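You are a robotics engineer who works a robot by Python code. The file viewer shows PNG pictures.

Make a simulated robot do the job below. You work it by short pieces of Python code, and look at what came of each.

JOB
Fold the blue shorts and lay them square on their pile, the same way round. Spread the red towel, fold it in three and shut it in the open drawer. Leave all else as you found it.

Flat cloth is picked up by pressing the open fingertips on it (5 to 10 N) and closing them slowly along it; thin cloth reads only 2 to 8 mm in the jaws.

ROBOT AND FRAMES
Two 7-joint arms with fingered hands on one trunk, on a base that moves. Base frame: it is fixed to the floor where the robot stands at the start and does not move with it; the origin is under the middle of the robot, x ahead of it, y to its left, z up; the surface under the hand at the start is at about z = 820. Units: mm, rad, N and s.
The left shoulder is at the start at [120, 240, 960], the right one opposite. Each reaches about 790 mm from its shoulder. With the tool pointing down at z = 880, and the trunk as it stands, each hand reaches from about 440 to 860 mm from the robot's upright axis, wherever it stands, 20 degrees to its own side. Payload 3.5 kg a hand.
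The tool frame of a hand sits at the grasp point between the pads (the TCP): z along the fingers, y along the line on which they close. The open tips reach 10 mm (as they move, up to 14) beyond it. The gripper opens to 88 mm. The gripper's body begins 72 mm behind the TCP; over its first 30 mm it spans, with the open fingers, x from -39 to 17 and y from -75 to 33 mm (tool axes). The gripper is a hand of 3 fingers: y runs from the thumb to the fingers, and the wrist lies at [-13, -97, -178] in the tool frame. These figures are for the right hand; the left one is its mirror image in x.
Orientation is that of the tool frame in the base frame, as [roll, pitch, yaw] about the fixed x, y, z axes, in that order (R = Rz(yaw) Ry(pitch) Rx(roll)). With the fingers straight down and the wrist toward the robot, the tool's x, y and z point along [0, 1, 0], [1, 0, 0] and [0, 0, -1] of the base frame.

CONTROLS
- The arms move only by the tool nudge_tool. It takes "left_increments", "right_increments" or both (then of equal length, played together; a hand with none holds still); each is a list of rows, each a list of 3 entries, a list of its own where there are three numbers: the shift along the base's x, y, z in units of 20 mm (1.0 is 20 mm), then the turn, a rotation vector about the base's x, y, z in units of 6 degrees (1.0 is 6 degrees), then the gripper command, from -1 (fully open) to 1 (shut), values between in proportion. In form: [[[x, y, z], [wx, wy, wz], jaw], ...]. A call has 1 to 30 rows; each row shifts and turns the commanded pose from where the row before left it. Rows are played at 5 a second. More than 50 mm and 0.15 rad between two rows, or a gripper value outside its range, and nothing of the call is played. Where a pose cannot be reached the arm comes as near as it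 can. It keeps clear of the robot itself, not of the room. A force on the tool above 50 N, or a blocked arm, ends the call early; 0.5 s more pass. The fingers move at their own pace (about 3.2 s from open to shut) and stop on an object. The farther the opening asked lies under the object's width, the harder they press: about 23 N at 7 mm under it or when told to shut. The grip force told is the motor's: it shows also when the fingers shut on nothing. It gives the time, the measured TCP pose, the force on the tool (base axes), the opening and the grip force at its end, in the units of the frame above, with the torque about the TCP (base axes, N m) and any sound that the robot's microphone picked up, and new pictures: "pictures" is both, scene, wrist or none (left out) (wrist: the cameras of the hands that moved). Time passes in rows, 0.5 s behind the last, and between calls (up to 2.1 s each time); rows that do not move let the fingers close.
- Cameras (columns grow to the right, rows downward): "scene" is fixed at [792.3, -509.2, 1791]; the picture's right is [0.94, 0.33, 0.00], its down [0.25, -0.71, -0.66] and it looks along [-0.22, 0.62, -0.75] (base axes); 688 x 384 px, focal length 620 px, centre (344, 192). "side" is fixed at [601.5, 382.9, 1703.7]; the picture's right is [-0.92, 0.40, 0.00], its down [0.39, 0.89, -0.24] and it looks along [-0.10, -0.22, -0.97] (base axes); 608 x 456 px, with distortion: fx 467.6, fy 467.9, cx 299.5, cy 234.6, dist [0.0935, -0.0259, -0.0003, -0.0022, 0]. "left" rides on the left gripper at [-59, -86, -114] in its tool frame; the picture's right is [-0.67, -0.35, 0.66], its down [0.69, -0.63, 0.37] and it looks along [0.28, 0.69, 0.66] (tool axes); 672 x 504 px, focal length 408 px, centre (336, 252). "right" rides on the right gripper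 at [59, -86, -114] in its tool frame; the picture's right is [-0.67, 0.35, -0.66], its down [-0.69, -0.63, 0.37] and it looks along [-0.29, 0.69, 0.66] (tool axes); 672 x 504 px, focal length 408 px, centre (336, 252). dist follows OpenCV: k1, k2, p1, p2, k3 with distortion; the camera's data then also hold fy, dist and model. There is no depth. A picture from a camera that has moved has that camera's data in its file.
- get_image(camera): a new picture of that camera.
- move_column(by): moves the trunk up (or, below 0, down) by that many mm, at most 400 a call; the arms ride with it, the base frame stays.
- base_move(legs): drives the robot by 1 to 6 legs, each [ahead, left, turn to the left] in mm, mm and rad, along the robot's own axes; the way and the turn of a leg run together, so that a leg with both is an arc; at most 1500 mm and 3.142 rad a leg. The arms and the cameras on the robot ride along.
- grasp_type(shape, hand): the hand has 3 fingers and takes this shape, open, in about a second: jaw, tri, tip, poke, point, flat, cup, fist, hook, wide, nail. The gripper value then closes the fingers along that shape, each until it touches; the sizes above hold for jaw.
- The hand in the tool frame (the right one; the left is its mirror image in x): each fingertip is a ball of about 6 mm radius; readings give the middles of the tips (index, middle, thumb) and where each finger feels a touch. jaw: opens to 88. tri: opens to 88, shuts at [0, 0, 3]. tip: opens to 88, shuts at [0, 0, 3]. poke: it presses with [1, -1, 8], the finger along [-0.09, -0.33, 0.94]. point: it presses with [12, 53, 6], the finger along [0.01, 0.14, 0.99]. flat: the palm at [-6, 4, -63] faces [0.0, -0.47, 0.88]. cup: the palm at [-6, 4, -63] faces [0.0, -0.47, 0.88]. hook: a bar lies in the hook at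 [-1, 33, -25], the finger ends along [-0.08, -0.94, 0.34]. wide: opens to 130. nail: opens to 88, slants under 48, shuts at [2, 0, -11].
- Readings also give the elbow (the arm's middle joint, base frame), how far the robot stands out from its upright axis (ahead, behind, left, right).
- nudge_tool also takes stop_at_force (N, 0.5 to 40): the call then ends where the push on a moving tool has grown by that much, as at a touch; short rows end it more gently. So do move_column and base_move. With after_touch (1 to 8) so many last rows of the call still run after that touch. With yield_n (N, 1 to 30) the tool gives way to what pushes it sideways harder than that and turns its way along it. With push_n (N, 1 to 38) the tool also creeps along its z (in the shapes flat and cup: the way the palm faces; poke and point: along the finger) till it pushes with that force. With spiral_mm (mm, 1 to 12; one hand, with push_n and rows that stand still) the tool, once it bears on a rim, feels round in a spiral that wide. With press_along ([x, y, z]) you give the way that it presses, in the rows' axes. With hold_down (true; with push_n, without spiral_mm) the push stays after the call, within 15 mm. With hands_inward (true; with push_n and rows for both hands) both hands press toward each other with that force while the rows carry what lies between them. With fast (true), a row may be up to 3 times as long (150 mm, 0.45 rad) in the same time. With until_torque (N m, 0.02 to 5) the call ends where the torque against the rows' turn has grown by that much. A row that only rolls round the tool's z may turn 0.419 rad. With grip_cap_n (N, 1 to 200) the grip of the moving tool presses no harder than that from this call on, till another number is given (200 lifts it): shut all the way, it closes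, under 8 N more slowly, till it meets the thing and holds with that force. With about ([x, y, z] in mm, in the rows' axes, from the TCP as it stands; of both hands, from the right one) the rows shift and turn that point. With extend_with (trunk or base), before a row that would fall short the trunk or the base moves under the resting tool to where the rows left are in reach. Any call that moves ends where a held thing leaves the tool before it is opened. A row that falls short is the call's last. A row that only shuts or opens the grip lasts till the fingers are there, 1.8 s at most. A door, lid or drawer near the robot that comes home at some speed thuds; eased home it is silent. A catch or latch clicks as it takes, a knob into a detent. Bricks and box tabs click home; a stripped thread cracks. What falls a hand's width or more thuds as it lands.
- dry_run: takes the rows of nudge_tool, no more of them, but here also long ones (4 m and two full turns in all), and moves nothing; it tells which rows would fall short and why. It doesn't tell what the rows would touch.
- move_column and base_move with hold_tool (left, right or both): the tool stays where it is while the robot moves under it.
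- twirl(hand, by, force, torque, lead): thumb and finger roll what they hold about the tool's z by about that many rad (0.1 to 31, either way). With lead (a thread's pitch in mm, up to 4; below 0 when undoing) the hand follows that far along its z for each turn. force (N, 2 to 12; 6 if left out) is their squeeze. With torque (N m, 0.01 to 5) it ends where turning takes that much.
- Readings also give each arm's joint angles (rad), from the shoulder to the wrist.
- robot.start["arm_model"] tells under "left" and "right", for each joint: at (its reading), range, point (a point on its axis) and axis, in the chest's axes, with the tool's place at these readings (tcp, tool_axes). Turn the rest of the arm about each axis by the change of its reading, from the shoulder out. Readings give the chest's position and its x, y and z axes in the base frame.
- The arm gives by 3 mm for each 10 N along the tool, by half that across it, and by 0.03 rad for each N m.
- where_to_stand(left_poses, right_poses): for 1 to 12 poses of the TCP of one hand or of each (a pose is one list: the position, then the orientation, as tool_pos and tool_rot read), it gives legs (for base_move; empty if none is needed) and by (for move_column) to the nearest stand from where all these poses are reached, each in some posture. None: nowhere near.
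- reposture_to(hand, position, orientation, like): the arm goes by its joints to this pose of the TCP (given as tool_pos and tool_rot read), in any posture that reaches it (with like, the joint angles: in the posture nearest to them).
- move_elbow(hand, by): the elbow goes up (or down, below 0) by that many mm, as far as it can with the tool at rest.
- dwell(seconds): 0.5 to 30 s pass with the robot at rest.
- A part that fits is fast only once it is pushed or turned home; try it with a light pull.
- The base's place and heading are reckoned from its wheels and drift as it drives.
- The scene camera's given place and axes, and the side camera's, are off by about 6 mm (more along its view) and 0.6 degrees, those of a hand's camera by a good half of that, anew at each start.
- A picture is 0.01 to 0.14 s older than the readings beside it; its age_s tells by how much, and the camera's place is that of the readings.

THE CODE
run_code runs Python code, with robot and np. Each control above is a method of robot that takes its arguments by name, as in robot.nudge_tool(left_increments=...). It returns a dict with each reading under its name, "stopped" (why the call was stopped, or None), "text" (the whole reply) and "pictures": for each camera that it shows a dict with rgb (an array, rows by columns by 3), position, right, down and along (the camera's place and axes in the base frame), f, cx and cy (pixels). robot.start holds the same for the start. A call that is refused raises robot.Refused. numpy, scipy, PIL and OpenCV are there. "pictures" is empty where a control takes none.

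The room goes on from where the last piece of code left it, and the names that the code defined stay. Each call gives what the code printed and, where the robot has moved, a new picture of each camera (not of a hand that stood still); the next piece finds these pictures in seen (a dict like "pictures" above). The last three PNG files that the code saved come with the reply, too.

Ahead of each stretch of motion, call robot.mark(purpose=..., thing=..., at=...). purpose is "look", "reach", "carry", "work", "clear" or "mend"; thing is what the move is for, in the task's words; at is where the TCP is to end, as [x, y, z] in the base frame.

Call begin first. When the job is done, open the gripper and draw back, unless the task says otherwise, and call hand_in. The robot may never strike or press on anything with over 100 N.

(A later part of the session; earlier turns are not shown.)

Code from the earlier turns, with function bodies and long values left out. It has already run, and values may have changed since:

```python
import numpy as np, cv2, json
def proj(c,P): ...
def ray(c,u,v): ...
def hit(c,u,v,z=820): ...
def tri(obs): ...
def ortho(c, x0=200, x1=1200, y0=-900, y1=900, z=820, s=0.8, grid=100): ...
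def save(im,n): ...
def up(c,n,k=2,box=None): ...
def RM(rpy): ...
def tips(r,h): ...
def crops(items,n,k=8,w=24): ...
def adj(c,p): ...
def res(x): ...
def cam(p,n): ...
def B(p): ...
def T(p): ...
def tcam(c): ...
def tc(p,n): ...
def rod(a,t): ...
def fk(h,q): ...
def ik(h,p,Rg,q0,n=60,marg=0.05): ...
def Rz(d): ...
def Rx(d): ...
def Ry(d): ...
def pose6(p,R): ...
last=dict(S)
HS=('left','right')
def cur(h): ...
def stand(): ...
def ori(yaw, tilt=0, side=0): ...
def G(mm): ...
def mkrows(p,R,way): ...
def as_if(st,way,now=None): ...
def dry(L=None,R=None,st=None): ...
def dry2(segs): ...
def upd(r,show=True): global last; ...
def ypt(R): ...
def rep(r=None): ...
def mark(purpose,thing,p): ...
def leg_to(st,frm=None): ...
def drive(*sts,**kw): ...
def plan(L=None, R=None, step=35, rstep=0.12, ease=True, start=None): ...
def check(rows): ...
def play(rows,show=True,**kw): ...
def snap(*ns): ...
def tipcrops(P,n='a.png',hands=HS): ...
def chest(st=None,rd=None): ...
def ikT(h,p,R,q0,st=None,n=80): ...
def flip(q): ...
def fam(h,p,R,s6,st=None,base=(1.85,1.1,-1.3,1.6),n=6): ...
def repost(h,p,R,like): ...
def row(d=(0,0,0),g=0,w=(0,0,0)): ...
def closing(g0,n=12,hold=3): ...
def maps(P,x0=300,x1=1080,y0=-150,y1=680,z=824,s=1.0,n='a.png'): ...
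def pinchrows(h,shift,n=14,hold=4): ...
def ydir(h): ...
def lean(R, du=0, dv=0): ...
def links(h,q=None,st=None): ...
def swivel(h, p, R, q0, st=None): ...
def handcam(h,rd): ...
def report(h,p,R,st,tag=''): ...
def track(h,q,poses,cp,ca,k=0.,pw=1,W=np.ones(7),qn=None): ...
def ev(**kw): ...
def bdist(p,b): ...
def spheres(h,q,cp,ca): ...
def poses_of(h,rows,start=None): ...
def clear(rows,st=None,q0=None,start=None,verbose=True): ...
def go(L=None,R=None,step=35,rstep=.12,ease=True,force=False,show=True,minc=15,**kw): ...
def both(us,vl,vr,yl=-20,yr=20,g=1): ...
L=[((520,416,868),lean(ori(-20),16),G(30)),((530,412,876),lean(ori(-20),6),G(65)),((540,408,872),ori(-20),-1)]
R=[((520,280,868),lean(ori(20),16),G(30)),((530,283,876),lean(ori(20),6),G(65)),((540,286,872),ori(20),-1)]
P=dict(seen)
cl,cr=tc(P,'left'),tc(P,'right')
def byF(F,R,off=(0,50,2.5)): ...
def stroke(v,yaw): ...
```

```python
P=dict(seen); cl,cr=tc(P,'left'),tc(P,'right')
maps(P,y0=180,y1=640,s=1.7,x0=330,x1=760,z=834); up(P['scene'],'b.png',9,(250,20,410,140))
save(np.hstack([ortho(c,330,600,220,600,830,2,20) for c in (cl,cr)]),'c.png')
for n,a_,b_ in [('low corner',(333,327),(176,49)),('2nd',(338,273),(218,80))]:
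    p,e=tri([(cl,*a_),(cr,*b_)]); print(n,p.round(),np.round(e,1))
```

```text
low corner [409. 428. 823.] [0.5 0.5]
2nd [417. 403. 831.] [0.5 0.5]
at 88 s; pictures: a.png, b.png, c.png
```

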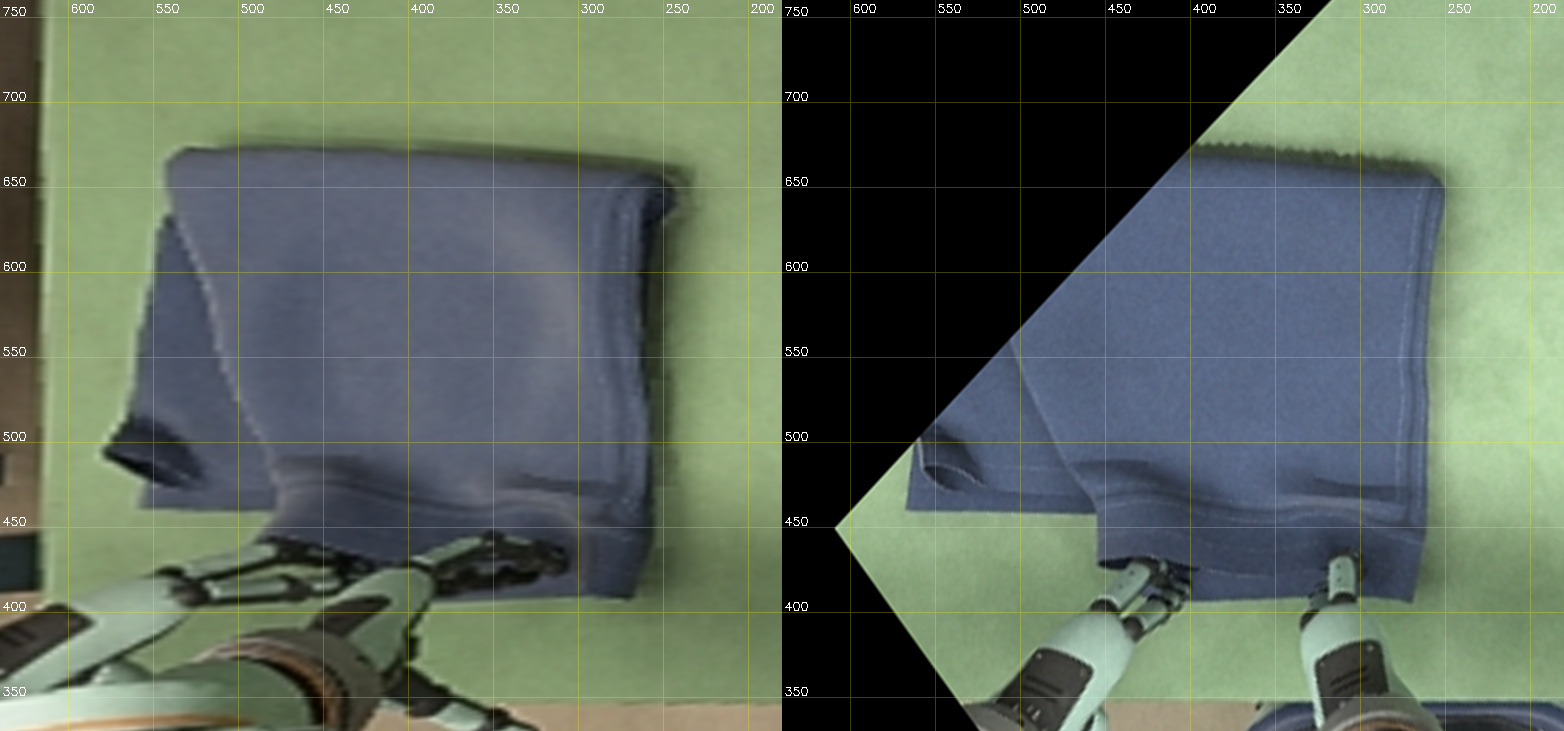

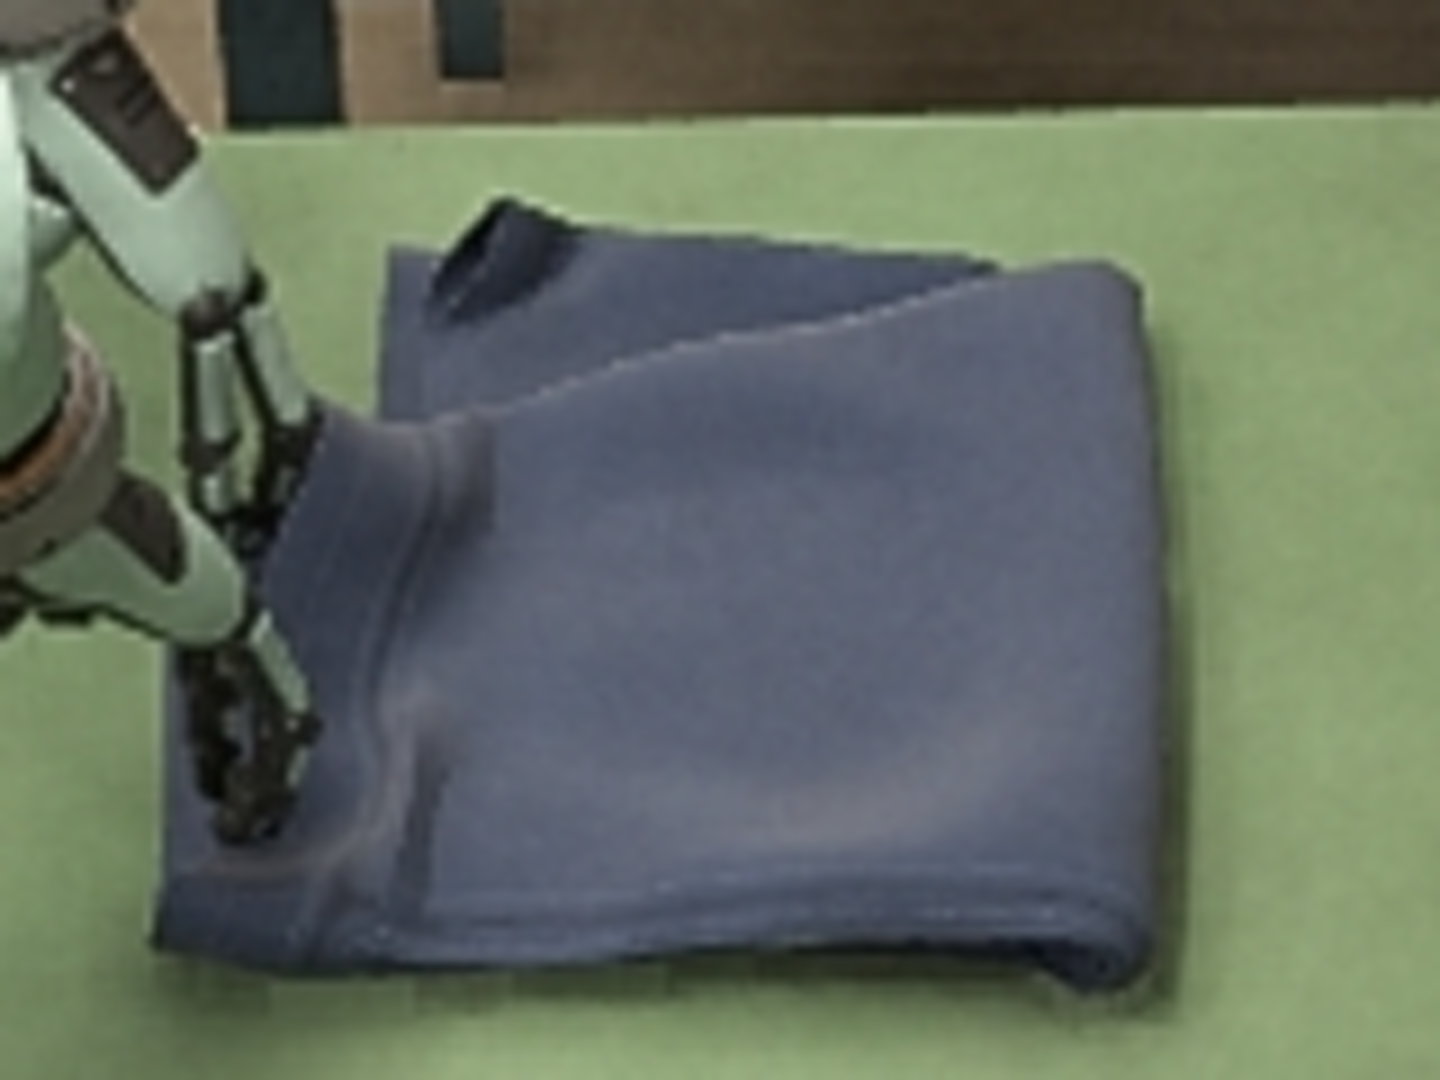

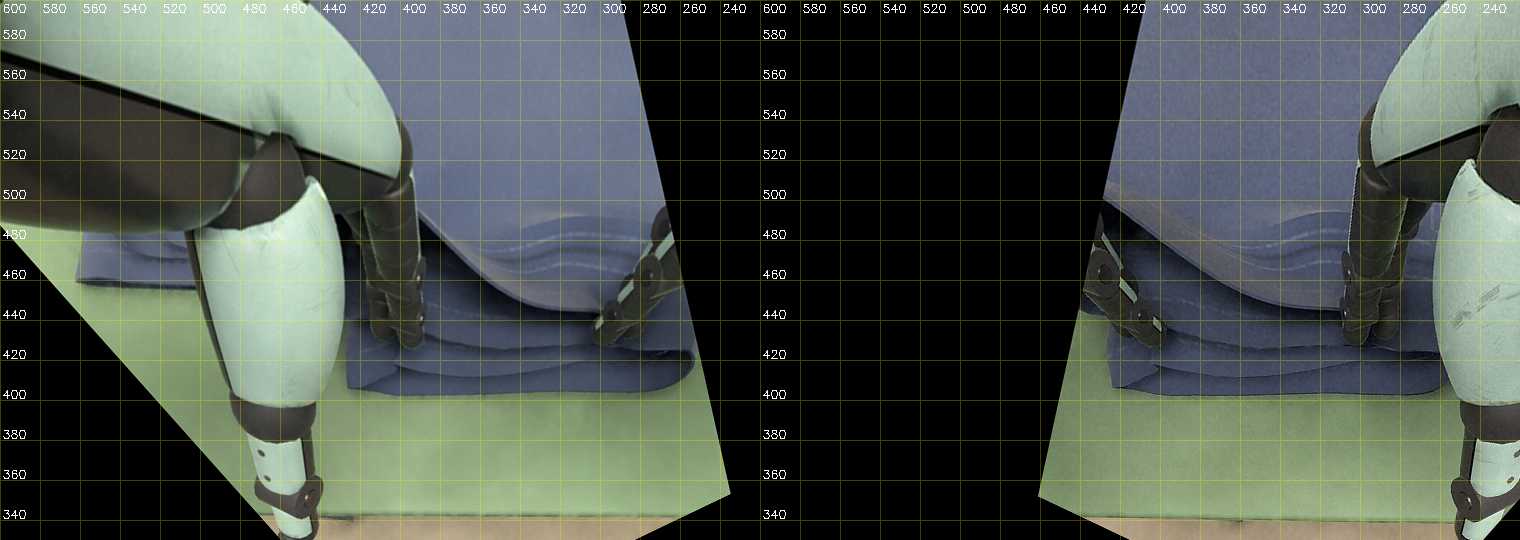

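```python
mark('reach','blue shorts',(570,525,840))
pl,Rl=cur('left');pr,Rr=cur('right')
L=[(pl+[-22,0,3],Rl,-1),(pl+[-15,10,45],lean(ori(-18),-15),G(70)),((470,450,905),ori(-12),G(50))]
R=[(pr+[-22,0,3],Rr,-1),(pr+[-15,0,45],lean(ori(18),-15),G(70)),((470,300,905),ori(12),G(50))]
r=go(L,R,step=25,rstep=.1)
```

```text
t 90.1 stopped: None stand [-1.165e+02  3.484e+02  1.000e-01] chest [-155.3, 315.7, 974.1]
  left [470.3 449.8 904.5] [-11.8  -0.1  -0.2] F [-0.5 -1.8 -0.8] gap 50.3 grip 0.0 q [2.12, 1.16, -1.36, 1.96, 1.76, -1.51, 1.6]
  right [470.  300.4 905.6] [12.1 -0.2  0. ] F [ 1.8  1.7 -1.3] gap 50.6 grip 0.1 q [2.23, 1.02, -1.46, 1.9, 1.77, -1.49, 1.68]
  > left joints allow a turn about the tool's z of: [1.92, -1.745]
  > right joints allow a turn about the tool's z of: [1.571, -1.92]
  > stops so far: 1
at 90 s; pictures: scene, right, left, side
```

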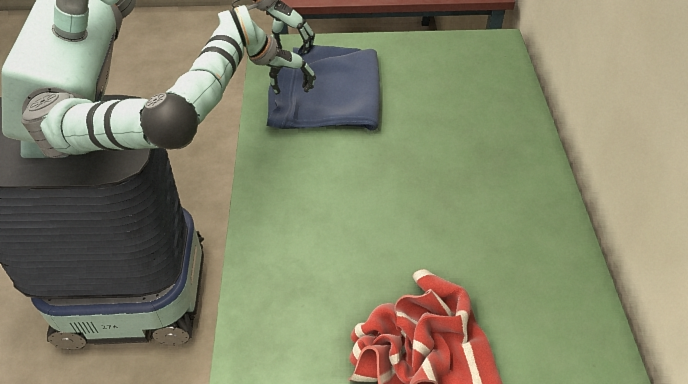

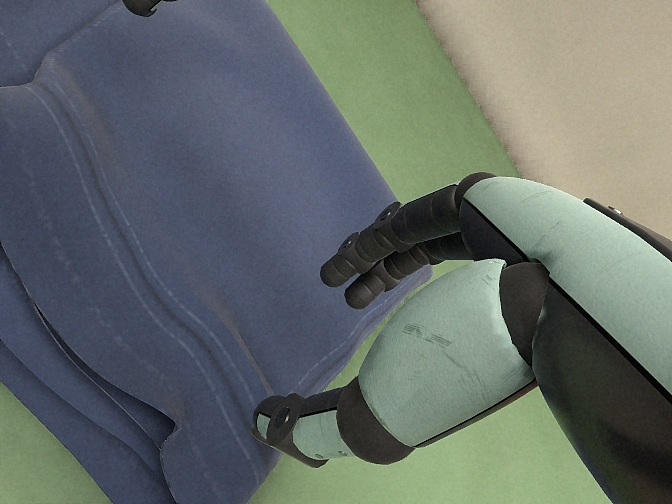

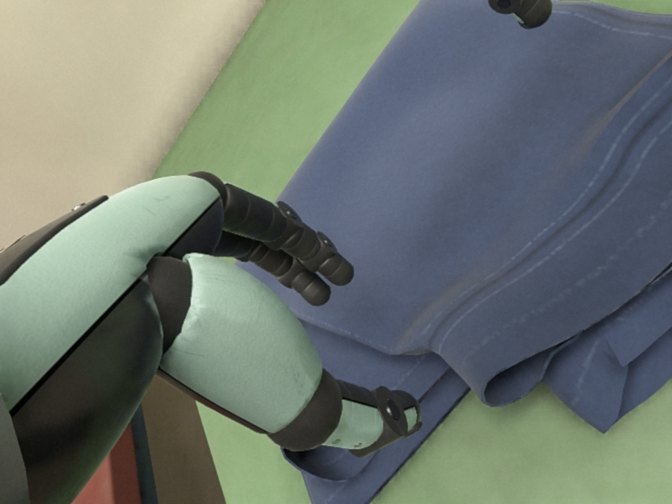

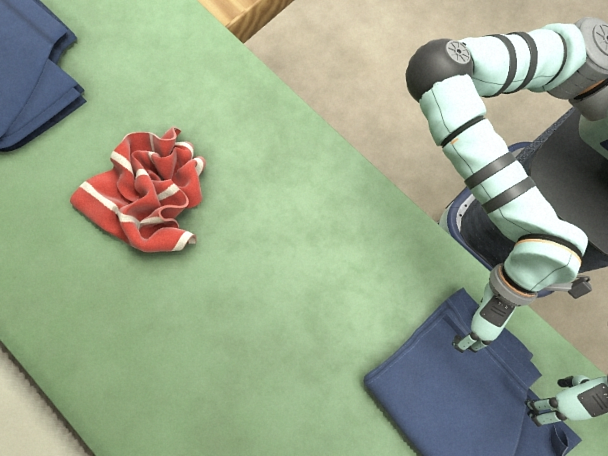

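```python
g=G(50); RL1=lean(ori(-10),-12); RR1=lean(ori(10),-12)
L=[((540,520,880),ori(-10),g),((556,536,845),ori(-10),g),((525,545,841),ori(-10),g),((494,549,841),ori(-10),g),((496,540,845),RL1,g)]
R=[((485,310,895),ori(10),g),((492,316,880),lean(ori(10),-4),g),((494,318,872),lean(ori(10),-8),g),((495,319,864),lean(ori(10),-10),g),((496,320,857),RR1,g)]
r=go(L,R,step=13,rstep=.08,ease=False)
r=play({h:[row(g=g)]*6 for h in HS},push_n=5,press_along=[0,0,-1])
mark('carry','blue shorts',(330,540,835))
r=play({h:[row((-6,0,0),g)]*5 for h in HS},push_n=5,press_along=[0,0,-1])
```

```text
t 94.4 stopped: None stand [-1.165e+02  3.484e+02  1.000e-01] chest [-155.0, 316.1, 973.2]
  left [495.4 539.5 845. ] [-10.5 -11.8  -2.2] F [ 0.5  2.4 -1.6] gap 50.4 grip 0.0 q [1.96, 1.27, -1.38, 1.79, 1.9, -1.43, 1.24]
  right [496.  320.5 856.8] [ 10.3 -11.4   2.1] F [ 1.   0.4 -0.9] gap 50.6 grip 0.0 q [2.14, 0.87, -1.48, 1.62, 1.9, -1.49, 1.55]
  > left joints allow a turn about the tool's z of: [1.571, -1.745]
  > right joints allow a turn about the tool's z of: [1.396, -1.92]
  > stops so far: 1
t 96.1 stopped: None stand [-1.165e+02  3.485e+02  1.000e-01] chest [-155.7, 315.7, 973.4]
  left [496.  539.7 837.4] [-10.3 -11.3  -2.3] F [-0.1  1.1  5.3] gap 49.7 grip 0.0 q [1.94, 1.27, -1.38, 1.79, 1.87, -1.4, 1.24]
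  right [495.7 320.2 844.5] [ 10.3 -11.1   2.1] F [2.3 2.3 2.8] gap 49.3 grip 0.1 q [2.12, 0.86, -1.48, 1.64, 1.86, -1.46, 1.56]
  > left_mean force: [-0.33, 1.62, 2.11]
  > right_mean force: [0.99, 1.95, -0.22]
  > left joints allow a turn about the tool's z of: [1.571, -1.745]
  > right joints allow a turn about the tool's z of: [1.396, -1.92]
  > stops so far: 1
t 97.5 stopped: None stand [-1.165e+02  3.484e+02  1.000e-01] chest [-155.6, 315.7, 973.3]
  left [466.3 539.1 838.3] [-10.4 -11.2  -2.2] F [ 1.7 -2.5  3.7] gap 50.6 grip 0.0 q [1.95, 1.34, -1.38, 1.93, 1.86, -1.41, 1.33]
  right [466.5 320.  844.2] [ 10.4 -10.8   2. ] F [4.9 2.8 3.1] gap 49.9 grip 0.1 q [2.14, 0.9, -1.5, 1.77, 1.85, -1.48, 1.66]
  > left joints allow a turn about the tool's z of: [1.571, -1.745]
  > right joints allow a turn about the tool's z of: [1.396, -1.92]
  > stops so far: 1
at 98 s; pictures: scene, right, left, side
```

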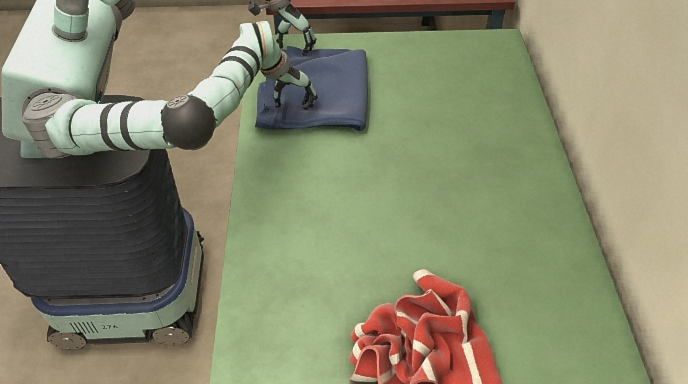

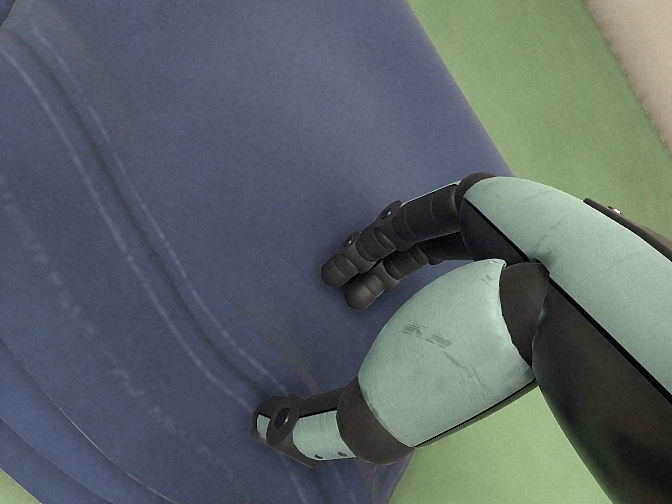

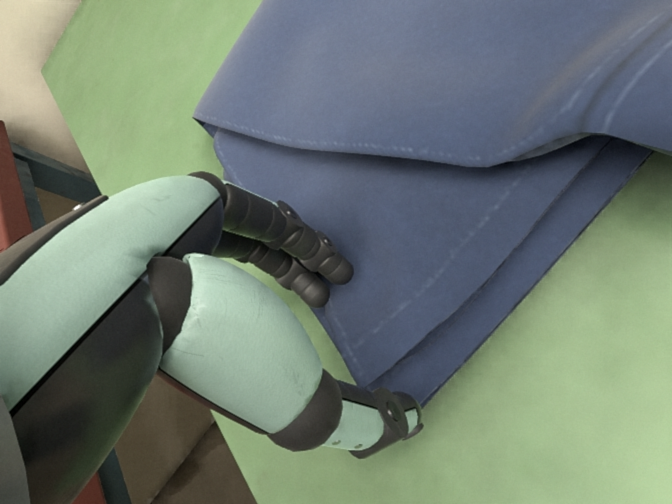

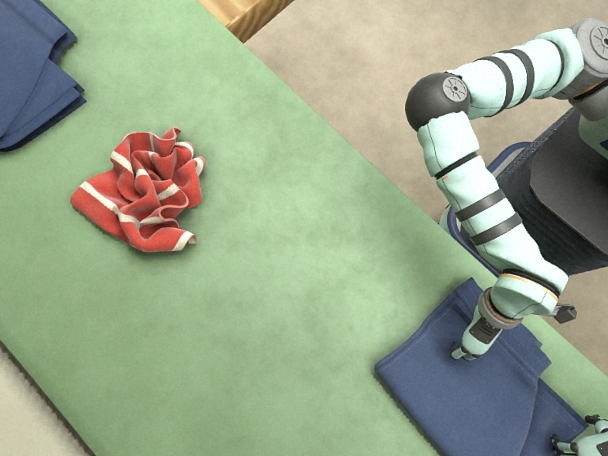

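```python
P=dict(seen); cl=tc(P,'left')
for uv,z in [((650,153),823),((425,403),823),((610,140),830),((365,388),830),((255,503),820),((42,72),820)]: print(uv,hit(cl,*uv,z).round())
maps(P,y0=180,y1=640,s=1.7,x0=300,x1=700,z=834)
```

```text
(650, 153) [431. 434. 823.]
(425, 403) [433. 542. 823.]
(610, 140) [441. 438. 830.]
(365, 388) [450. 553. 830.]
(255, 503) [459. 630. 820.]
(42, 72) [1059.  624.  820.]
at 98 s; pictures: a.png
```

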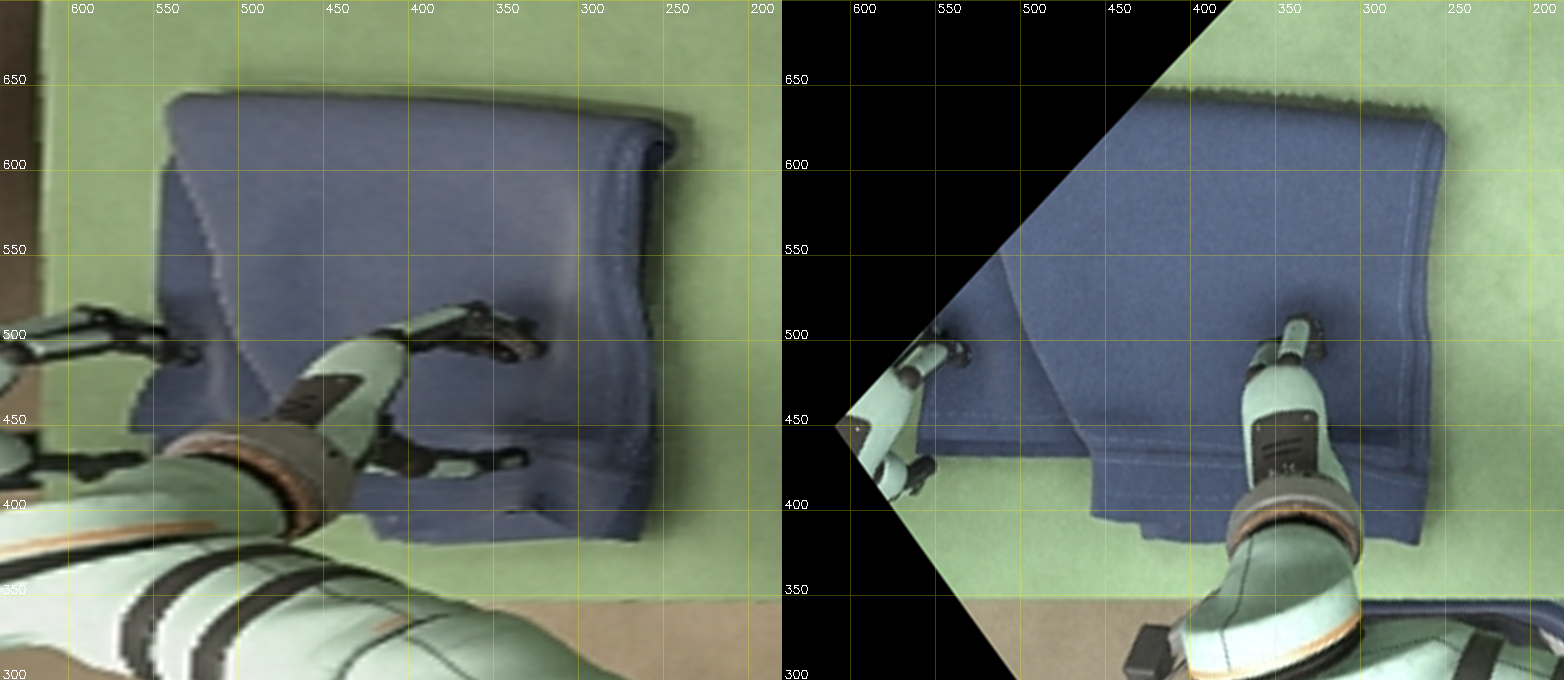

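```python
a=stand(); r=drive((a[0]-132,a[1],0))
```

```text
t 99.4 stopped: None stand [-252.7  348.7    0.4] chest [-281.0, 266.8, 973.4]
  left [330.6 540.4 838.1] [-10.3 -11.4  -2.2] F [-0.1 -2.5  3.5] gap 49.8 grip 0.1 q [1.95, 1.34, -1.38, 1.93, 1.86, -1.41, 1.32]
  right [331.4 321.3 844. ] [ 10.5 -11.    2. ] F [-1.   2.2  4.5] gap 48.3 grip 0.2 q [2.14, 0.9, -1.5, 1.77, 1.85, -1.48, 1.66]
  > stops so far: 1
at 100 s; pictures: scene, right, left, side
```

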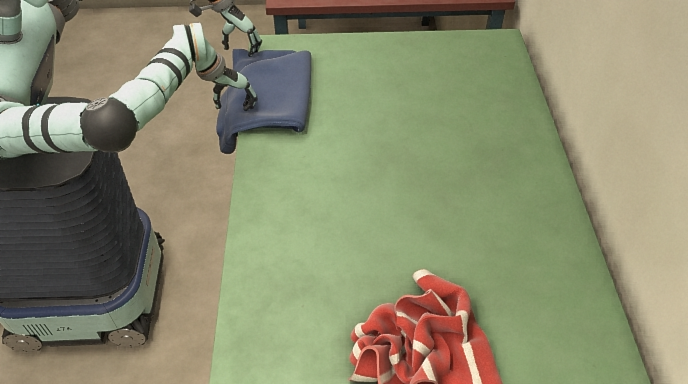

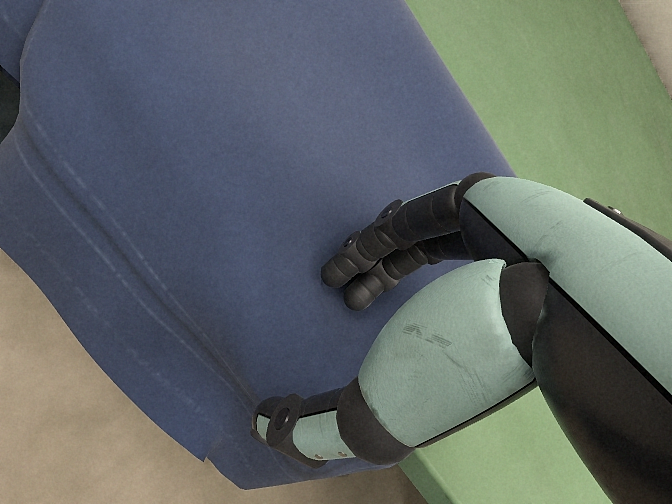

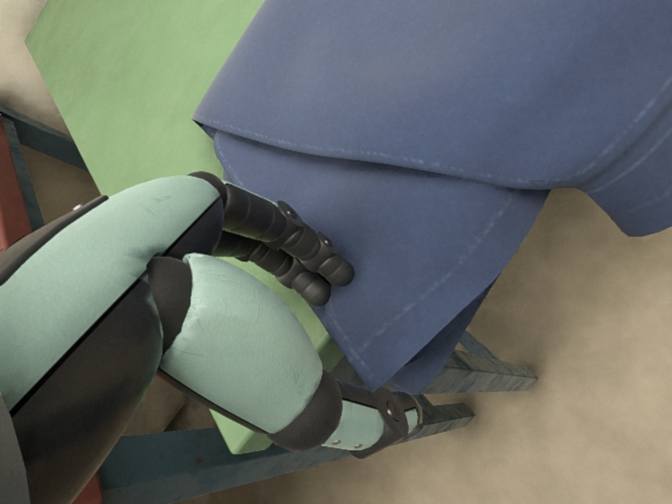

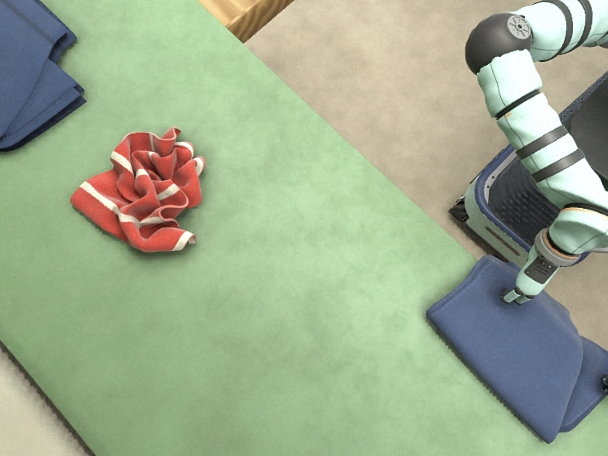

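```python
P=dict(seen); cs,cl,cr=tc(P,'scene'),tc(P,'left'),tc(P,'right')
def hitv(c,u,v,vv): o,d=ray(c,u,v); return o+d*(vv-o[1])/d[1]
up(P['scene'],'b.png',9,(195,25,335,165))
for uv in [(221,151),(233,152),(217,128),(236,134),(222,110)]: print(uv,hitv(cs,*uv,268).round())
print('table edge',hit(cr,397,463,820).round(),hit(cl,347,350,820).round(), hitv(cl,233,454,630).round())
print(tri([(cs,233,152),(cr,246,490)]))
```

```text
(221, 151) [294. 268. 755.]
(233, 152) [321. 268. 751.]
(217, 128) [296. 268. 829.]
(236, 134) [336. 268. 809.]
(222, 110) [316. 268. 882.]
table edge [330. 245. 820.] [335. 555. 820.] [347. 630. 820.]
(array([304.89332228, 265.85631448, 748.66024915]), [np.float64(16.624603372819504), np.float64(16.624603372819493)])
at 100 s; pictures: b.png
```

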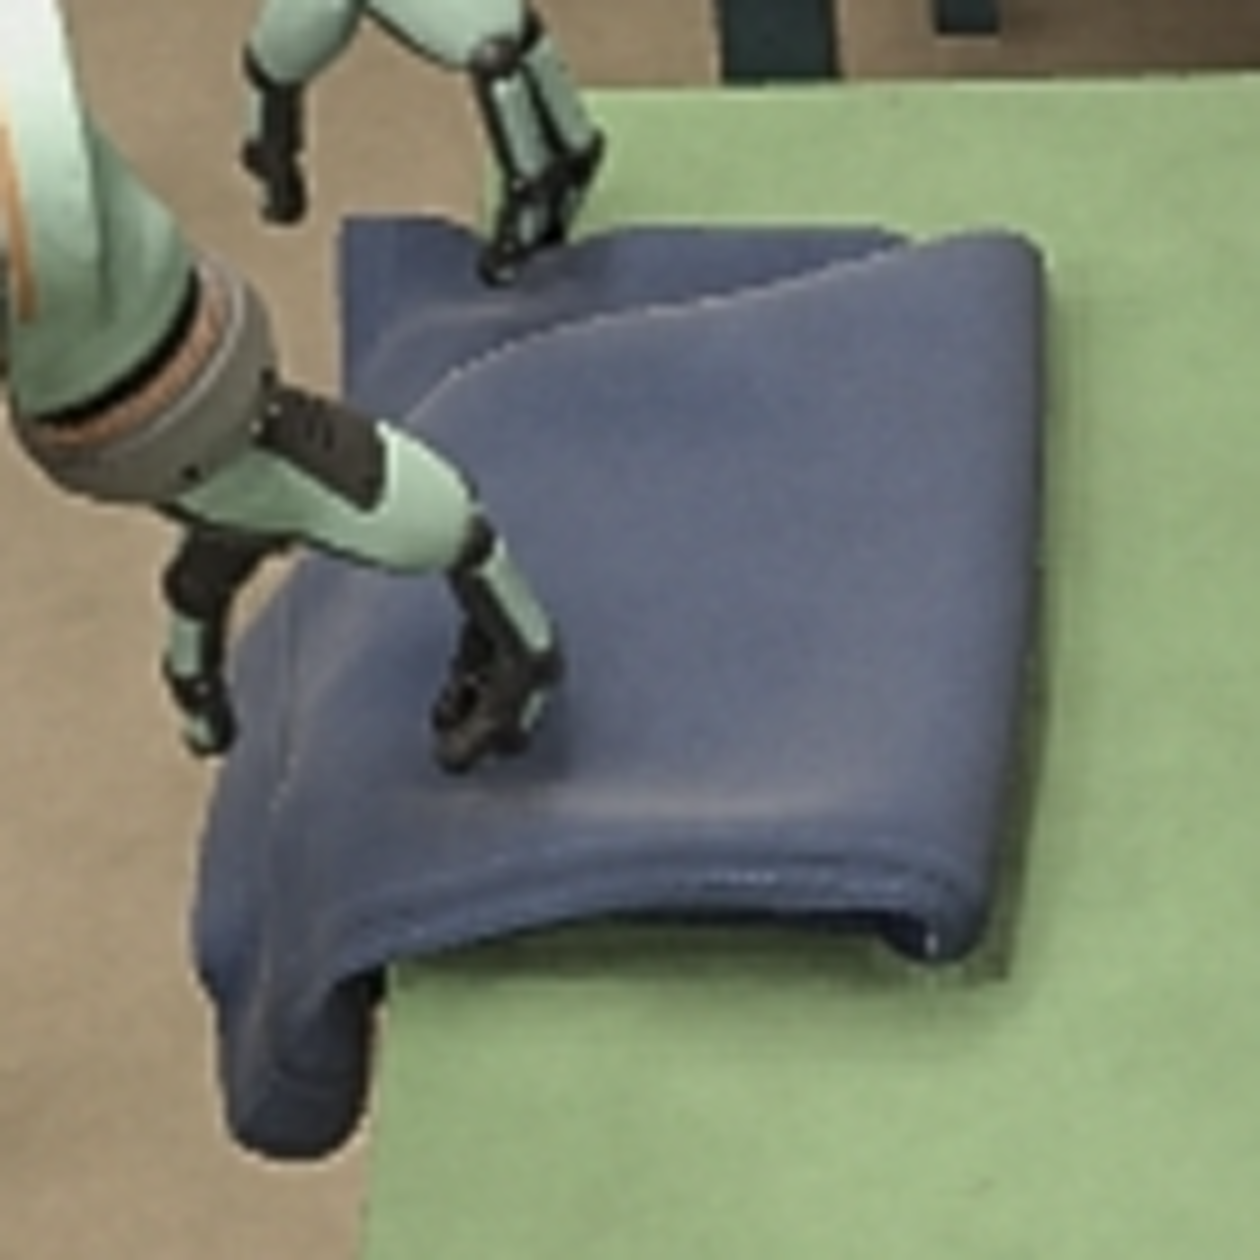

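```python
def simulate(seq,st=None,q0=None,start=None):
    q={h:np.array(last[h+'_joint angles']) for h in HS} if q0 is None else dict(q0)
    s={h:cur(h) for h in HS} if start is None else dict(start)
    for name,L,R in seq:
        rows=plan(L,R,start=s); print(name); c,qs=clear(rows,st,q,s); q.update(qs)
        for h,w in (('left',L),('right',R)):
            if w is not None: s[h]=(np.array(w[-1][0],float),w[-1][1])
    return q,s
pl,Rl=cur('left');pr,Rr=cur('right')
for yr,yl,t in [(-10,-30,68),(10,-25,68),(-20,-35,60)]:
    print('=====',yr,yl,t)
    seq=[('back',[(pl+[60,0,0],Rl,0)],[(pr+[60,0,0],Rr,0)]),
     ('R to edge',None,[((370,325,885),ori(5,5),0),((275,345,870),ori(yr,45),0),((262,350,815),ori(yr,t),0),((320,350,812),ori(yr,t),0)]),
     ('pull',[(pl,Rl,0)],[((260,350,825),ori(yr,t),0)]),('in',None,[((320,350,820),ori(yr,t),0)]),
     ('L to edge',[((320,540,880),ori(-12,5),0),((275,545,870),ori(yl,40),0),((270,540,820),ori(yl,t-10),0),((320,520,820),ori(yl,t-10),0)],None),
     ('lift',[((400,520,950),ori(yl,50),0),((480,520,1100),ori(yl,45),0)],[((400,350,950),ori(yr,55),0),((480,350,1100),ori(yr,45),0)])]
    q,s=simulate(seq)
```

```text
===== -10 -30 68
back
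  clr left (111, 'cuff', 'table', 2) elbow end [ 127.  769. 1031.] q [1.93, 1.19, -1.36, 1.63, 1.89, -1.41, 1.15] margin 0.63 err 0
  clr right (117, 'cuff', 'table', 2) elbow end [ 184.   47. 1045.] q [2.09, 0.81, -1.46, 1.48, 1.87, -1.46, 1.44] margin 0.79 err 0
R to edge
  clr right (124, 'cuff', 'table', 0) elbow end [  14.  378. 1093.] q [2.9, -0.38, -2.55, 1.93, 1.73, -1.71, 2.98] margin 0.02 err 171
pull
  clr left (111, 'cuff', 'table', 0) elbow end [  99.  797. 1040.] q [1.93, 1.33, -1.37, 1.92, 1.86, -1.42, 1.32] margin 0.59 err 0
  clr right (135, 'cuff', 'table', 0) elbow end [   2.  380. 1100.] q [2.95, -0.38, -2.46, 2.13, 1.81, -1.71, 2.98] margin 0.02 err 183
in
  clr right (134, 'cuff', 'table', 3) elbow end [   9.  379. 1097.] q [2.92, -0.38, -2.55, 1.94, 1.72, -1.7, 2.98] margin 0.02 err 175
L to edge
  clr left (92, 'cuff', 'table', 14) elbow end [ 16. 861. 940.] q [1.1, 1.49, -1.16, 2.29, -0.69, -0.87, 2.45] margin 0.02 err 14
lift
  clr left (82, 'cuff', 'table', 1) elbow end [  55.  741. 1184.] q [2.82, 1.21, -2.39, 1.53, 1.18, 0.06, 1.1] margin 0.14 err 0
  clr right (81, 'cam', 'table', 3) elbow end [ 103.  155. 1204.] q [2.8, 0.55, -2.15, 1.34, 1.41, -1.26, 2.13] margin 0.02 err 147
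===== 10 -25 68
back
  clr left (111, 'cuff', 'table', 2) elbow end [ 127.  769. 1031.] q [1.93, 1.19, -1.36, 1.63, 1.89, -1.41, 1.15] margin 0.63 err 0
  clr right (117, 'cuff', 'table', 2) elbow end [ 184.   47. 1045.] q [2.09, 0.81, -1.46, 1.48, 1.87, -1.46, 1.44] margin 0.79 err 0
R to edge
  clr right (111, 'fore1', 'table', 15) elbow end [195.  70. 942.] q [1.83, 0.63, -1.91, 2.09, 0.42, -2.44, 2.98] margin 0.02 err 6
pull
  clr left (111, 'cuff', 'table', 0) elbow end [  99.  797. 1040.] q [1.93, 1.33, -1.37, 1.92, 1.86, -1.42, 1.32] margin 0.59 err 0
  clr right (112, 'elbow', 'table', 3) elbow end [185.  59. 895.] q [1.66, 0.62, -1.77, 2.27, 0.42, -2.66, 2.88] margin 0.04 err 0
in
  clr right (112, 'fore1', 'table', 3) elbow end [194.  62. 937.] q [1.8, 0.65, -1.86, 2.11, 0.37, -2.4, 2.9] margin 0.10 err 0
L to edge
  clr left (99, 'cuff', 'table', 14) elbow end [ 24. 857. 937.] q [1.14, 1.46, -1.21, 2.33, -0.54, -1.02, 2.38] margin 0.02 err 39
lift
  clr left (88, 'cuff', 'table', 1) elbow end [  79.  780. 1116.] q [2.39, 1.34, -1.67, 1.59, 1.27, -0.42, 0.98] margin 0.19 err 0
  clr right (92, 'cuff', 'table', 2) elbow end [ 139.   60. 1153.] q [2.52, 0.85, -1.7, 1.5, 1.04, -1.08, 1.81] margin 0.13 err 0
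===== -20 -35 60
back
  clr left (111, 'cuff', 'table', 2) elbow end [ 127.  769. 1031.] q [1.93, 1.19, -1.36, 1.63, 1.89, -1.41, 1.15] margin 0.63 err 0
  clr right (117, 'cuff', 'table', 2) elbow end [ 184.   47. 1045.] q [2.09, 0.81, -1.46, 1.48, 1.87, -1.46, 1.44] margin 0.79 err 0
R to edge
  clr right (123, 'cuff', 'table', 15) elbow end [   4.  379. 1101.] q [2.95, -0.38, -2.55, 1.84, 1.87, -1.44, 2.98] margin 0.02 err 143
pull
  clr left (111, 'cuff', 'table', 0) elbow end [  99.  797. 1040.] q [1.93, 1.33, -1.37, 1.92, 1.86, -1.42, 1.32] margin 0.59 err 0
  clr right (126, 'cuff', 'table', 0) elbow end [   0.  381. 1100.] q [2.95, -0.38, -2.38, 2.05, 1.95, -1.53, 2.98] margin 0.02 err 163
in
  clr right (124, 'cuff', 'table', 3) elbow end [   4.  379. 1101.] q [2.95, -0.38, -2.55, 1.86, 1.86, -1.44, 2.98] margin 0.02 err 149
L to edge
  clr left (86, 'cuff', 'table', 13) elbow end [ 10. 865. 959.] q [1.13, 1.55, -1.1, 2.27, -0.6, -0.6, 2.32] margin 0.05 err 0
lift
  clr left (80, 'cuff', 'table', 1) elbow end [  61.  747. 1173.] q [2.76, 1.23, -2.32, 1.47, 0.52, 0.18, 1.64] margin 0.20 err 0
  clr right (87, 'cam', 'table', 3) elbow end [  88.  209. 1203.] q [2.86, 0.36, -2.33, 1.18, 1.68, -1.32, 2.16] margin 0.02 err 115
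at 100 s; pictures: none, as the robot has not moved
```

```python
def start_at(st):
    return {h:as_if(tuple(stand()),[(*cur(h),0)],now=st)[0][:2] for h in HS}
for st,yr,yl in [((-250,600,-22),-5,-25),((-250,680,-30),-10,-30),((-280,540,-15),0,-20),((-250,600,-22),5,-25)]:
    t=62; print('=====',st,yr,yl,t)
    s=start_at(st); s={h:(s[h][0]+[0,0,50],s[h][1]) for h in HS}
    seq=[('pos',[((490,430,900),ori(-30),0),((490,425,845),ori(-30),0)],[((270,350,870),ori(yr,45),0),((320,345,830),ori(yr,t),0)]),
     ('pull',[((412,425,845),ori(-30),0)],None),
     ('L to edge',[((380,470,890),ori(-28,5),0),((275,545,870),ori(yl,40),0),((275,540,820),ori(yl,52),0),((320,520,820),ori(yl,52),0)],None),
     ('lift',[((400,520,950),ori(yl,50),0),((480,520,1100),ori(yl,45),0)],[((400,345,950),ori(yr,55),0),((480,345,1100),ori(yr,45),0)])]
    q,s=simulate(seq,st,None,s)
```

```text
===== (-250, 600, -22) -5 -25 62
pos
  clr left (109, 'cuff', 'table', 12) elbow end [ 275.  737. 1012.] q [1.96, 0.83, -1.34, 1.19, 1.63, -1.29, 1.11] margin 0.69 err 0
  clr right (120, 'cuff', 'table', 12) elbow end [  6. 108. 937.] q [1.7, 0.89, -1.65, 2.08, -0.02, -1.69, 2.48] margin 0.16 err 0
pull
  clr left (109, 'cuff', 'table', 4) elbow end [ 274.  765. 1026.] q [1.98, 0.93, -1.38, 1.58, 1.59, -1.4, 1.45] margin 0.94 err 0
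L to edge
  clr left (89, 'elbow', 'bench', 10) elbow end [265. 851. 967.] q [1.71, 1.15, -1.74, 2.46, 0.36, -2.09, 2.66] margin 0.02 err 98
lift
  clr left (91, 'cuff', 'table', 1) elbow end [ 217.  882. 1115.] q [2.37, 1.38, -1.55, 1.82, 1.02, -1.08, 1.62] margin 0.06 err 0
  clr right (102, 'cuff', 'table', 2) elbow end [  39.  206. 1121.] q [2.39, 0.71, -1.56, 1.22, 1.01, -0.86, 1.52] margin 0.44 err 0
===== (-250, 680, -30) -10 -30 62
pos
  clr left (109, 'cuff', 'table', 12) elbow end [ 289.  744. 1014.] q [1.96, 0.84, -1.37, 1.11, 1.62, -1.31, 1.17] margin 0.69 err 0
  clr right (119, 'cuff', 'table', 12) elbow end [-63. 163. 917.] q [1.62, 0.85, -1.51, 1.92, -0.16, -1.42, 2.36] margin 0.31 err 0
pull
  clr left (109, 'cuff', 'table', 4) elbow end [ 291.  768. 1028.] q [2.0, 0.93, -1.41, 1.49, 1.59, -1.43, 1.52] margin 0.97 err 0
L to edge
  clr left (72, 'elbow', 'bench', 10) elbow end [297. 843. 983.] q [1.8, 1.13, -1.82, 2.41, 0.45, -2.13, 2.75] margin 0.02 err 66
lift
  clr left (85, 'cuff', 'table', 1) elbow end [ 244.  903. 1122.] q [2.45, 1.41, -1.67, 1.8, 1.01, -1.05, 1.64] margin 0.11 err 0
  clr right (96, 'cam', 'table', 2) elbow end [  14.  290. 1105.] q [2.37, 0.53, -1.54, 0.91, 1.09, -0.7, 1.29] margin 0.60 err 0
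===== (-280, 540, -15) 0 -20 62
pos
  clr left (109, 'cuff', 'table', 12) elbow end [ 225.  701. 1003.] q [1.96, 0.7, -1.3, 0.97, 1.69, -1.24, 0.85] margin 0.70 err 0
  clr right (119, 'cuff', 'table', 12) elbow end [ 34.  82. 942.] q [1.72, 0.9, -1.67, 2.07, 0.01, -1.72, 2.51] margin 0.18 err 0
pull
  clr left (109, 'cuff', 'table', 4) elbow end [ 223.  749. 1018.] q [1.97, 0.87, -1.35, 1.45, 1.61, -1.32, 1.23] margin 0.99 err 0
L to edge
  clr left (105, 'cuff', 'table', 12) elbow end [193. 866. 946.] q [1.58, 1.17, -1.56, 2.37, 0.22, -1.85, 2.45] margin 0.02 err 57
lift
  clr left (96, 'cuff', 'table', 1) elbow end [ 174.  849. 1097.] q [2.23, 1.26, -1.39, 1.67, 1.01, -1.05, 1.51] margin 0.14 err 0
  clr right (102, 'cuff', 'table', 2) elbow end [  49.  173. 1124.] q [2.4, 0.76, -1.61, 1.21, 1.02, -0.83, 1.52] margin 0.45 err 0
===== (-250, 600, -22) 5 -25 62
pos
  clr left (109, 'cuff', 'table', 12) elbow end [ 275.  737. 1012.] q [1.96, 0.83, -1.34, 1.19, 1.63, -1.29, 1.11] margin 0.69 err 0
  clr right (117, 'cuff', 'table', 12) elbow end [-34.  83. 903.] q [1.49, 0.98, -1.42, 2.07, -0.32, -1.25, 2.28] margin 0.17 err 0
pull
  clr left (109, 'cuff', 'table', 4) elbow end [ 274.  765. 1026.] q [1.98, 0.93, -1.38, 1.58, 1.59, -1.4, 1.45] margin 0.94 err 0
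L to edge
  clr left (89, 'elbow', 'bench', 10) elbow end [265. 851. 967.] q [1.71, 1.15, -1.74, 2.46, 0.36, -2.09, 2.66] margin 0.02 err 98
lift
  clr left (91, 'cuff', 'table', 1) elbow end [ 217.  882. 1115.] q [2.37, 1.38, -1.55, 1.82, 1.02, -1.08, 1.62] margin 0.06 err 0
  clr right (100, 'cuff', 'table', 2) elbow end [  29.  194. 1126.] q [2.41, 0.77, -1.64, 1.2, 1.09, -0.56, 1.3] margin 0.45 err 0
at 100 s; pictures: none, as the robot has not moved
```

```python
def shift_state(s,a,b): return {h:as_if(a,[(*s[h],0)],now=b)[0][:2] for h in s}
for st,yr,yl in [((-260,540,-16),0,-25),((-270,580,-20),-5,-30)]:
    t=62; print('=====',st,yr,yl,t)
    s=start_at(st); s={h:(s[h][0]+[0,0,50],s[h][1]) for h in HS}
    q,s=simulate([('pos',[((465,430,900),ori(-30),0),((465,425,845),ori(-30),0)],[((270,350,870),ori(yr,45),0),((320,345,830),ori(yr,t),0)])],st,None,s)
    b=(st[0]-78,st[1],st[2]); s=shift_state(s,st,b)
    seq=[('hold',None,[((320,345,830),ori(yr,t),0)]),
     ('L to edge',[((360,470,890),ori(-28,5),0),((280,540,870),ori(yl,35),0),((285,537,820),ori(yl,46),0),((320,520,820),ori(yl,46),0)],None),
     ('lift',[((360,520,950),ori(yl,46),0),((400,520,1100),ori(yl,45),0)],[((360,345,950),ori(yr,55),0),((400,345,1100),ori(yr,45),0)])]
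    q,s=simulate(seq,b,q,s)
    stP=(72,-230,-22); s=shift_state(s,b,stP); print({h:(s[h][0].round(),ypt(s[h][1])) for h in HS})
    seq=[('out',[((800,-560,1065),ori(yl,50),0)],[((800,-735,1065),ori(yr,50),0)]),
         ('lay',[((770,-560,990),ori(yl,46),0),((710,-560,915),ori(yl,40),0),((657,-560,880),ori(yl,36),0)],[((770,-735,990),ori(yr,46),0),((710,-735,915),ori(yr,40),0),((657,-735,880),ori(yr,36),0)]),
         ('away',[((570,-520,885),ori(yl,36),0)],[((560,-730,885),ori(yr,36),0)])]
    q,s=simulate(seq,stP,q,s)
```

```text
===== (-260, 540, -16) 0 -25 62
pos
  clr left (109, 'cuff', 'table', 12) elbow end [ 248.  735. 1012.] q [1.95, 0.84, -1.33, 1.3, 1.63, -1.29, 1.1] margin 0.68 err 0
  clr right (119, 'cuff', 'table', 12) elbow end [ 49.  80. 946.] q [1.74, 0.89, -1.71, 2.13, 0.04, -1.79, 2.55] margin 0.12 err 0
hold
  clr right (119, 'cuff', 'table', 4) elbow end [ -8. 107. 954.] q [1.8, 0.79, -1.71, 1.82, -0.01, -1.53, 2.54] margin 0.41 err 0
L to edge
  clr left (100, 'cuff', 'table', 11) elbow end [122. 890. 947.] q [1.47, 1.28, -1.32, 2.21, 0.17, -1.33, 2.15] margin 0.12 err 0
lift
  clr left (100, 'cuff', 'table', 0) elbow end [ 117.  865. 1077.] q [2.1, 1.34, -1.2, 1.77, 1.05, -1.05, 1.41] margin 0.30 err 0
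  clr right (115, 'cuff', 'table', 1) elbow end [ -25.  163. 1137.] q [2.45, 0.79, -1.66, 1.32, 1.01, -0.85, 1.61] margin 0.49 err 0
{'left': (array([ 804., -327., 1100.]), array([-31.,  45.,   0.])), 'right': (array([ 786., -501., 1100.]), array([-6., 45.,  0.]))}
out
  clr left (126, 'sh', 'table', 8) elbow end [ 566. -189. 1053.] q [2.16, 0.54, -1.27, 1.12, 0.69, -1.22, 1.68] margin 0.76 err 0
  clr right (174, 'sh', 'drawer', 5) elbow end [ 322. -682. 1117.] q [2.42, 0.92, -2.26, 0.9, 1.13, 0.2, 1.14] margin 0.31 err 0
lay
  clr left (53, 'cuff', 'pile', 7) elbow end [ 573. -194.  955.] q [1.87, 0.44, -1.24, 1.61, 0.82, -1.84, 2.09] margin 0.83 err 0
  clr right (59, 'cuff', 'pile', 7) elbow end [ 192. -795.  997.] q [1.61, 1.44, -1.23, 1.71, 0.81, -0.37, 1.09] margin 0.39 err 0
away
  clr left (38, 'elbow', 'table', 4) elbow end [ 567. -197.  918.] q [1.75, 0.39, -1.12, 1.94, 1.02, -2.39, 2.34] margin 0.48 err 0
  clr right (67, 'cuff', 'pile', 0) elbow end [ 100. -799. 1023.] q [1.36, 1.75, -1.05, 2.06, 0.6, -0.36, 1.36] margin 0.45 err 0
===== (-270, 580, -20) -5 -30 62
pos
  clr left (109, 'cuff', 'table', 12) elbow end [ 250.  737. 1012.] q [1.95, 0.84, -1.34, 1.23, 1.63, -1.29, 1.11] margin 0.69 err 0
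  clr right (120, 'cuff', 'table', 12) elbow end [ 13. 107. 942.] q [1.73, 0.85, -1.67, 2.03, 0.03, -1.73, 2.51] margin 0.21 err 0
hold
  clr right (120, 'cuff', 'table', 4) elbow end [-39. 140. 947.] q [1.79, 0.73, -1.67, 1.7, -0.02, -1.48, 2.51] margin 0.49 err 0
L to edge
  clr left (93, 'cuff', 'table', 11) elbow end [131. 905. 950.] q [1.46, 1.3, -1.31, 2.17, 0.13, -1.23, 2.13] margin 0.16 err 0
lift
  clr left (94, 'cuff', 'table', 0) elbow end [ 125.  880. 1078.] q [2.11, 1.37, -1.24, 1.73, 1.06, -0.95, 1.33] margin 0.34 err 0
  clr right (116, 'cuff', 'table', 1) elbow end [ -42.  207. 1125.] q [2.42, 0.68, -1.62, 1.15, 1.03, -0.84, 1.53] margin 0.52 err 0
{'left': (array([ 817., -316., 1100.]), array([-32.,  45.,   0.])), 'right': (array([ 811., -491., 1100.]), array([-7., 45.,  0.]))}
out
  clr left (125, 'sh', 'table', 9) elbow end [ 572. -174. 1052.] q [2.15, 0.59, -1.27, 1.16, 0.68, -1.11, 1.62] margin 0.79 err 0
  clr right (169, 'sh', 'drawer', 7) elbow end [ 315. -706. 1091.] q [2.27, 1.0, -1.83, 0.98, 1.06, -0.12, 1.06] margin 0.56 err 0
lay
  clr left (53, 'cuff', 'pile', 7) elbow end [ 579. -180.  959.] q [1.87, 0.5, -1.25, 1.65, 0.78, -1.71, 2.02] margin 0.84 err 0
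  clr right (56, 'cam', 'pile', 6) elbow end [ 196. -793. 1009.] q [1.7, 1.44, -1.35, 1.76, 0.62, -0.48, 1.41] margin 0.75 err 0
away
  clr left (52, 'elbow', 'table', 4) elbow end [ 576. -181.  932.] q [1.78, 0.46, -1.16, 1.99, 0.97, -2.22, 2.26] margin 0.53 err 0
  clr right (68, 'cuff', 'pile', 0) elbow end [ 105. -797. 1032.] q [1.55, 1.75, -1.25, 2.11, 0.48, -0.5, 1.59] margin 0.40 err 0
at 100 s; pictures: none, as the robot has not moved
```

```python
mark('mend','blue shorts',(402,321,844))
r=play({h:[row((4,0,0),g)]+[row((8,0,0),g)]*8+[row((4,0,0),g)] for h in HS},push_n=4,press_along=[0,0,-1])
```

```text
t 102.4 stopped: None stand [-252.5  348.7    0.4] chest [-280.8, 267.1, 973.4]
  left [402.6 540.5 838. ] [-10.5 -11.2  -2.3] F [-2.9 -1.3  2.3] gap 51.1 grip 0.1 q [1.93, 1.17, -1.36, 1.59, 1.89, -1.41, 1.13]
  right [403.2 321.3 843.9] [ 10.5 -10.9   2. ] F [-0.2  2.2  3.8] gap 50.2 grip 0.0 q [2.09, 0.79, -1.46, 1.43, 1.87, -1.45, 1.41]
  > left joints allow a turn about the tool's z of: [1.571, -1.745]
  > right joints allow a turn about the tool's z of: [1.396, -1.571]
  > stops so far: 1
at 103 s; pictures: scene, right, left, side
```

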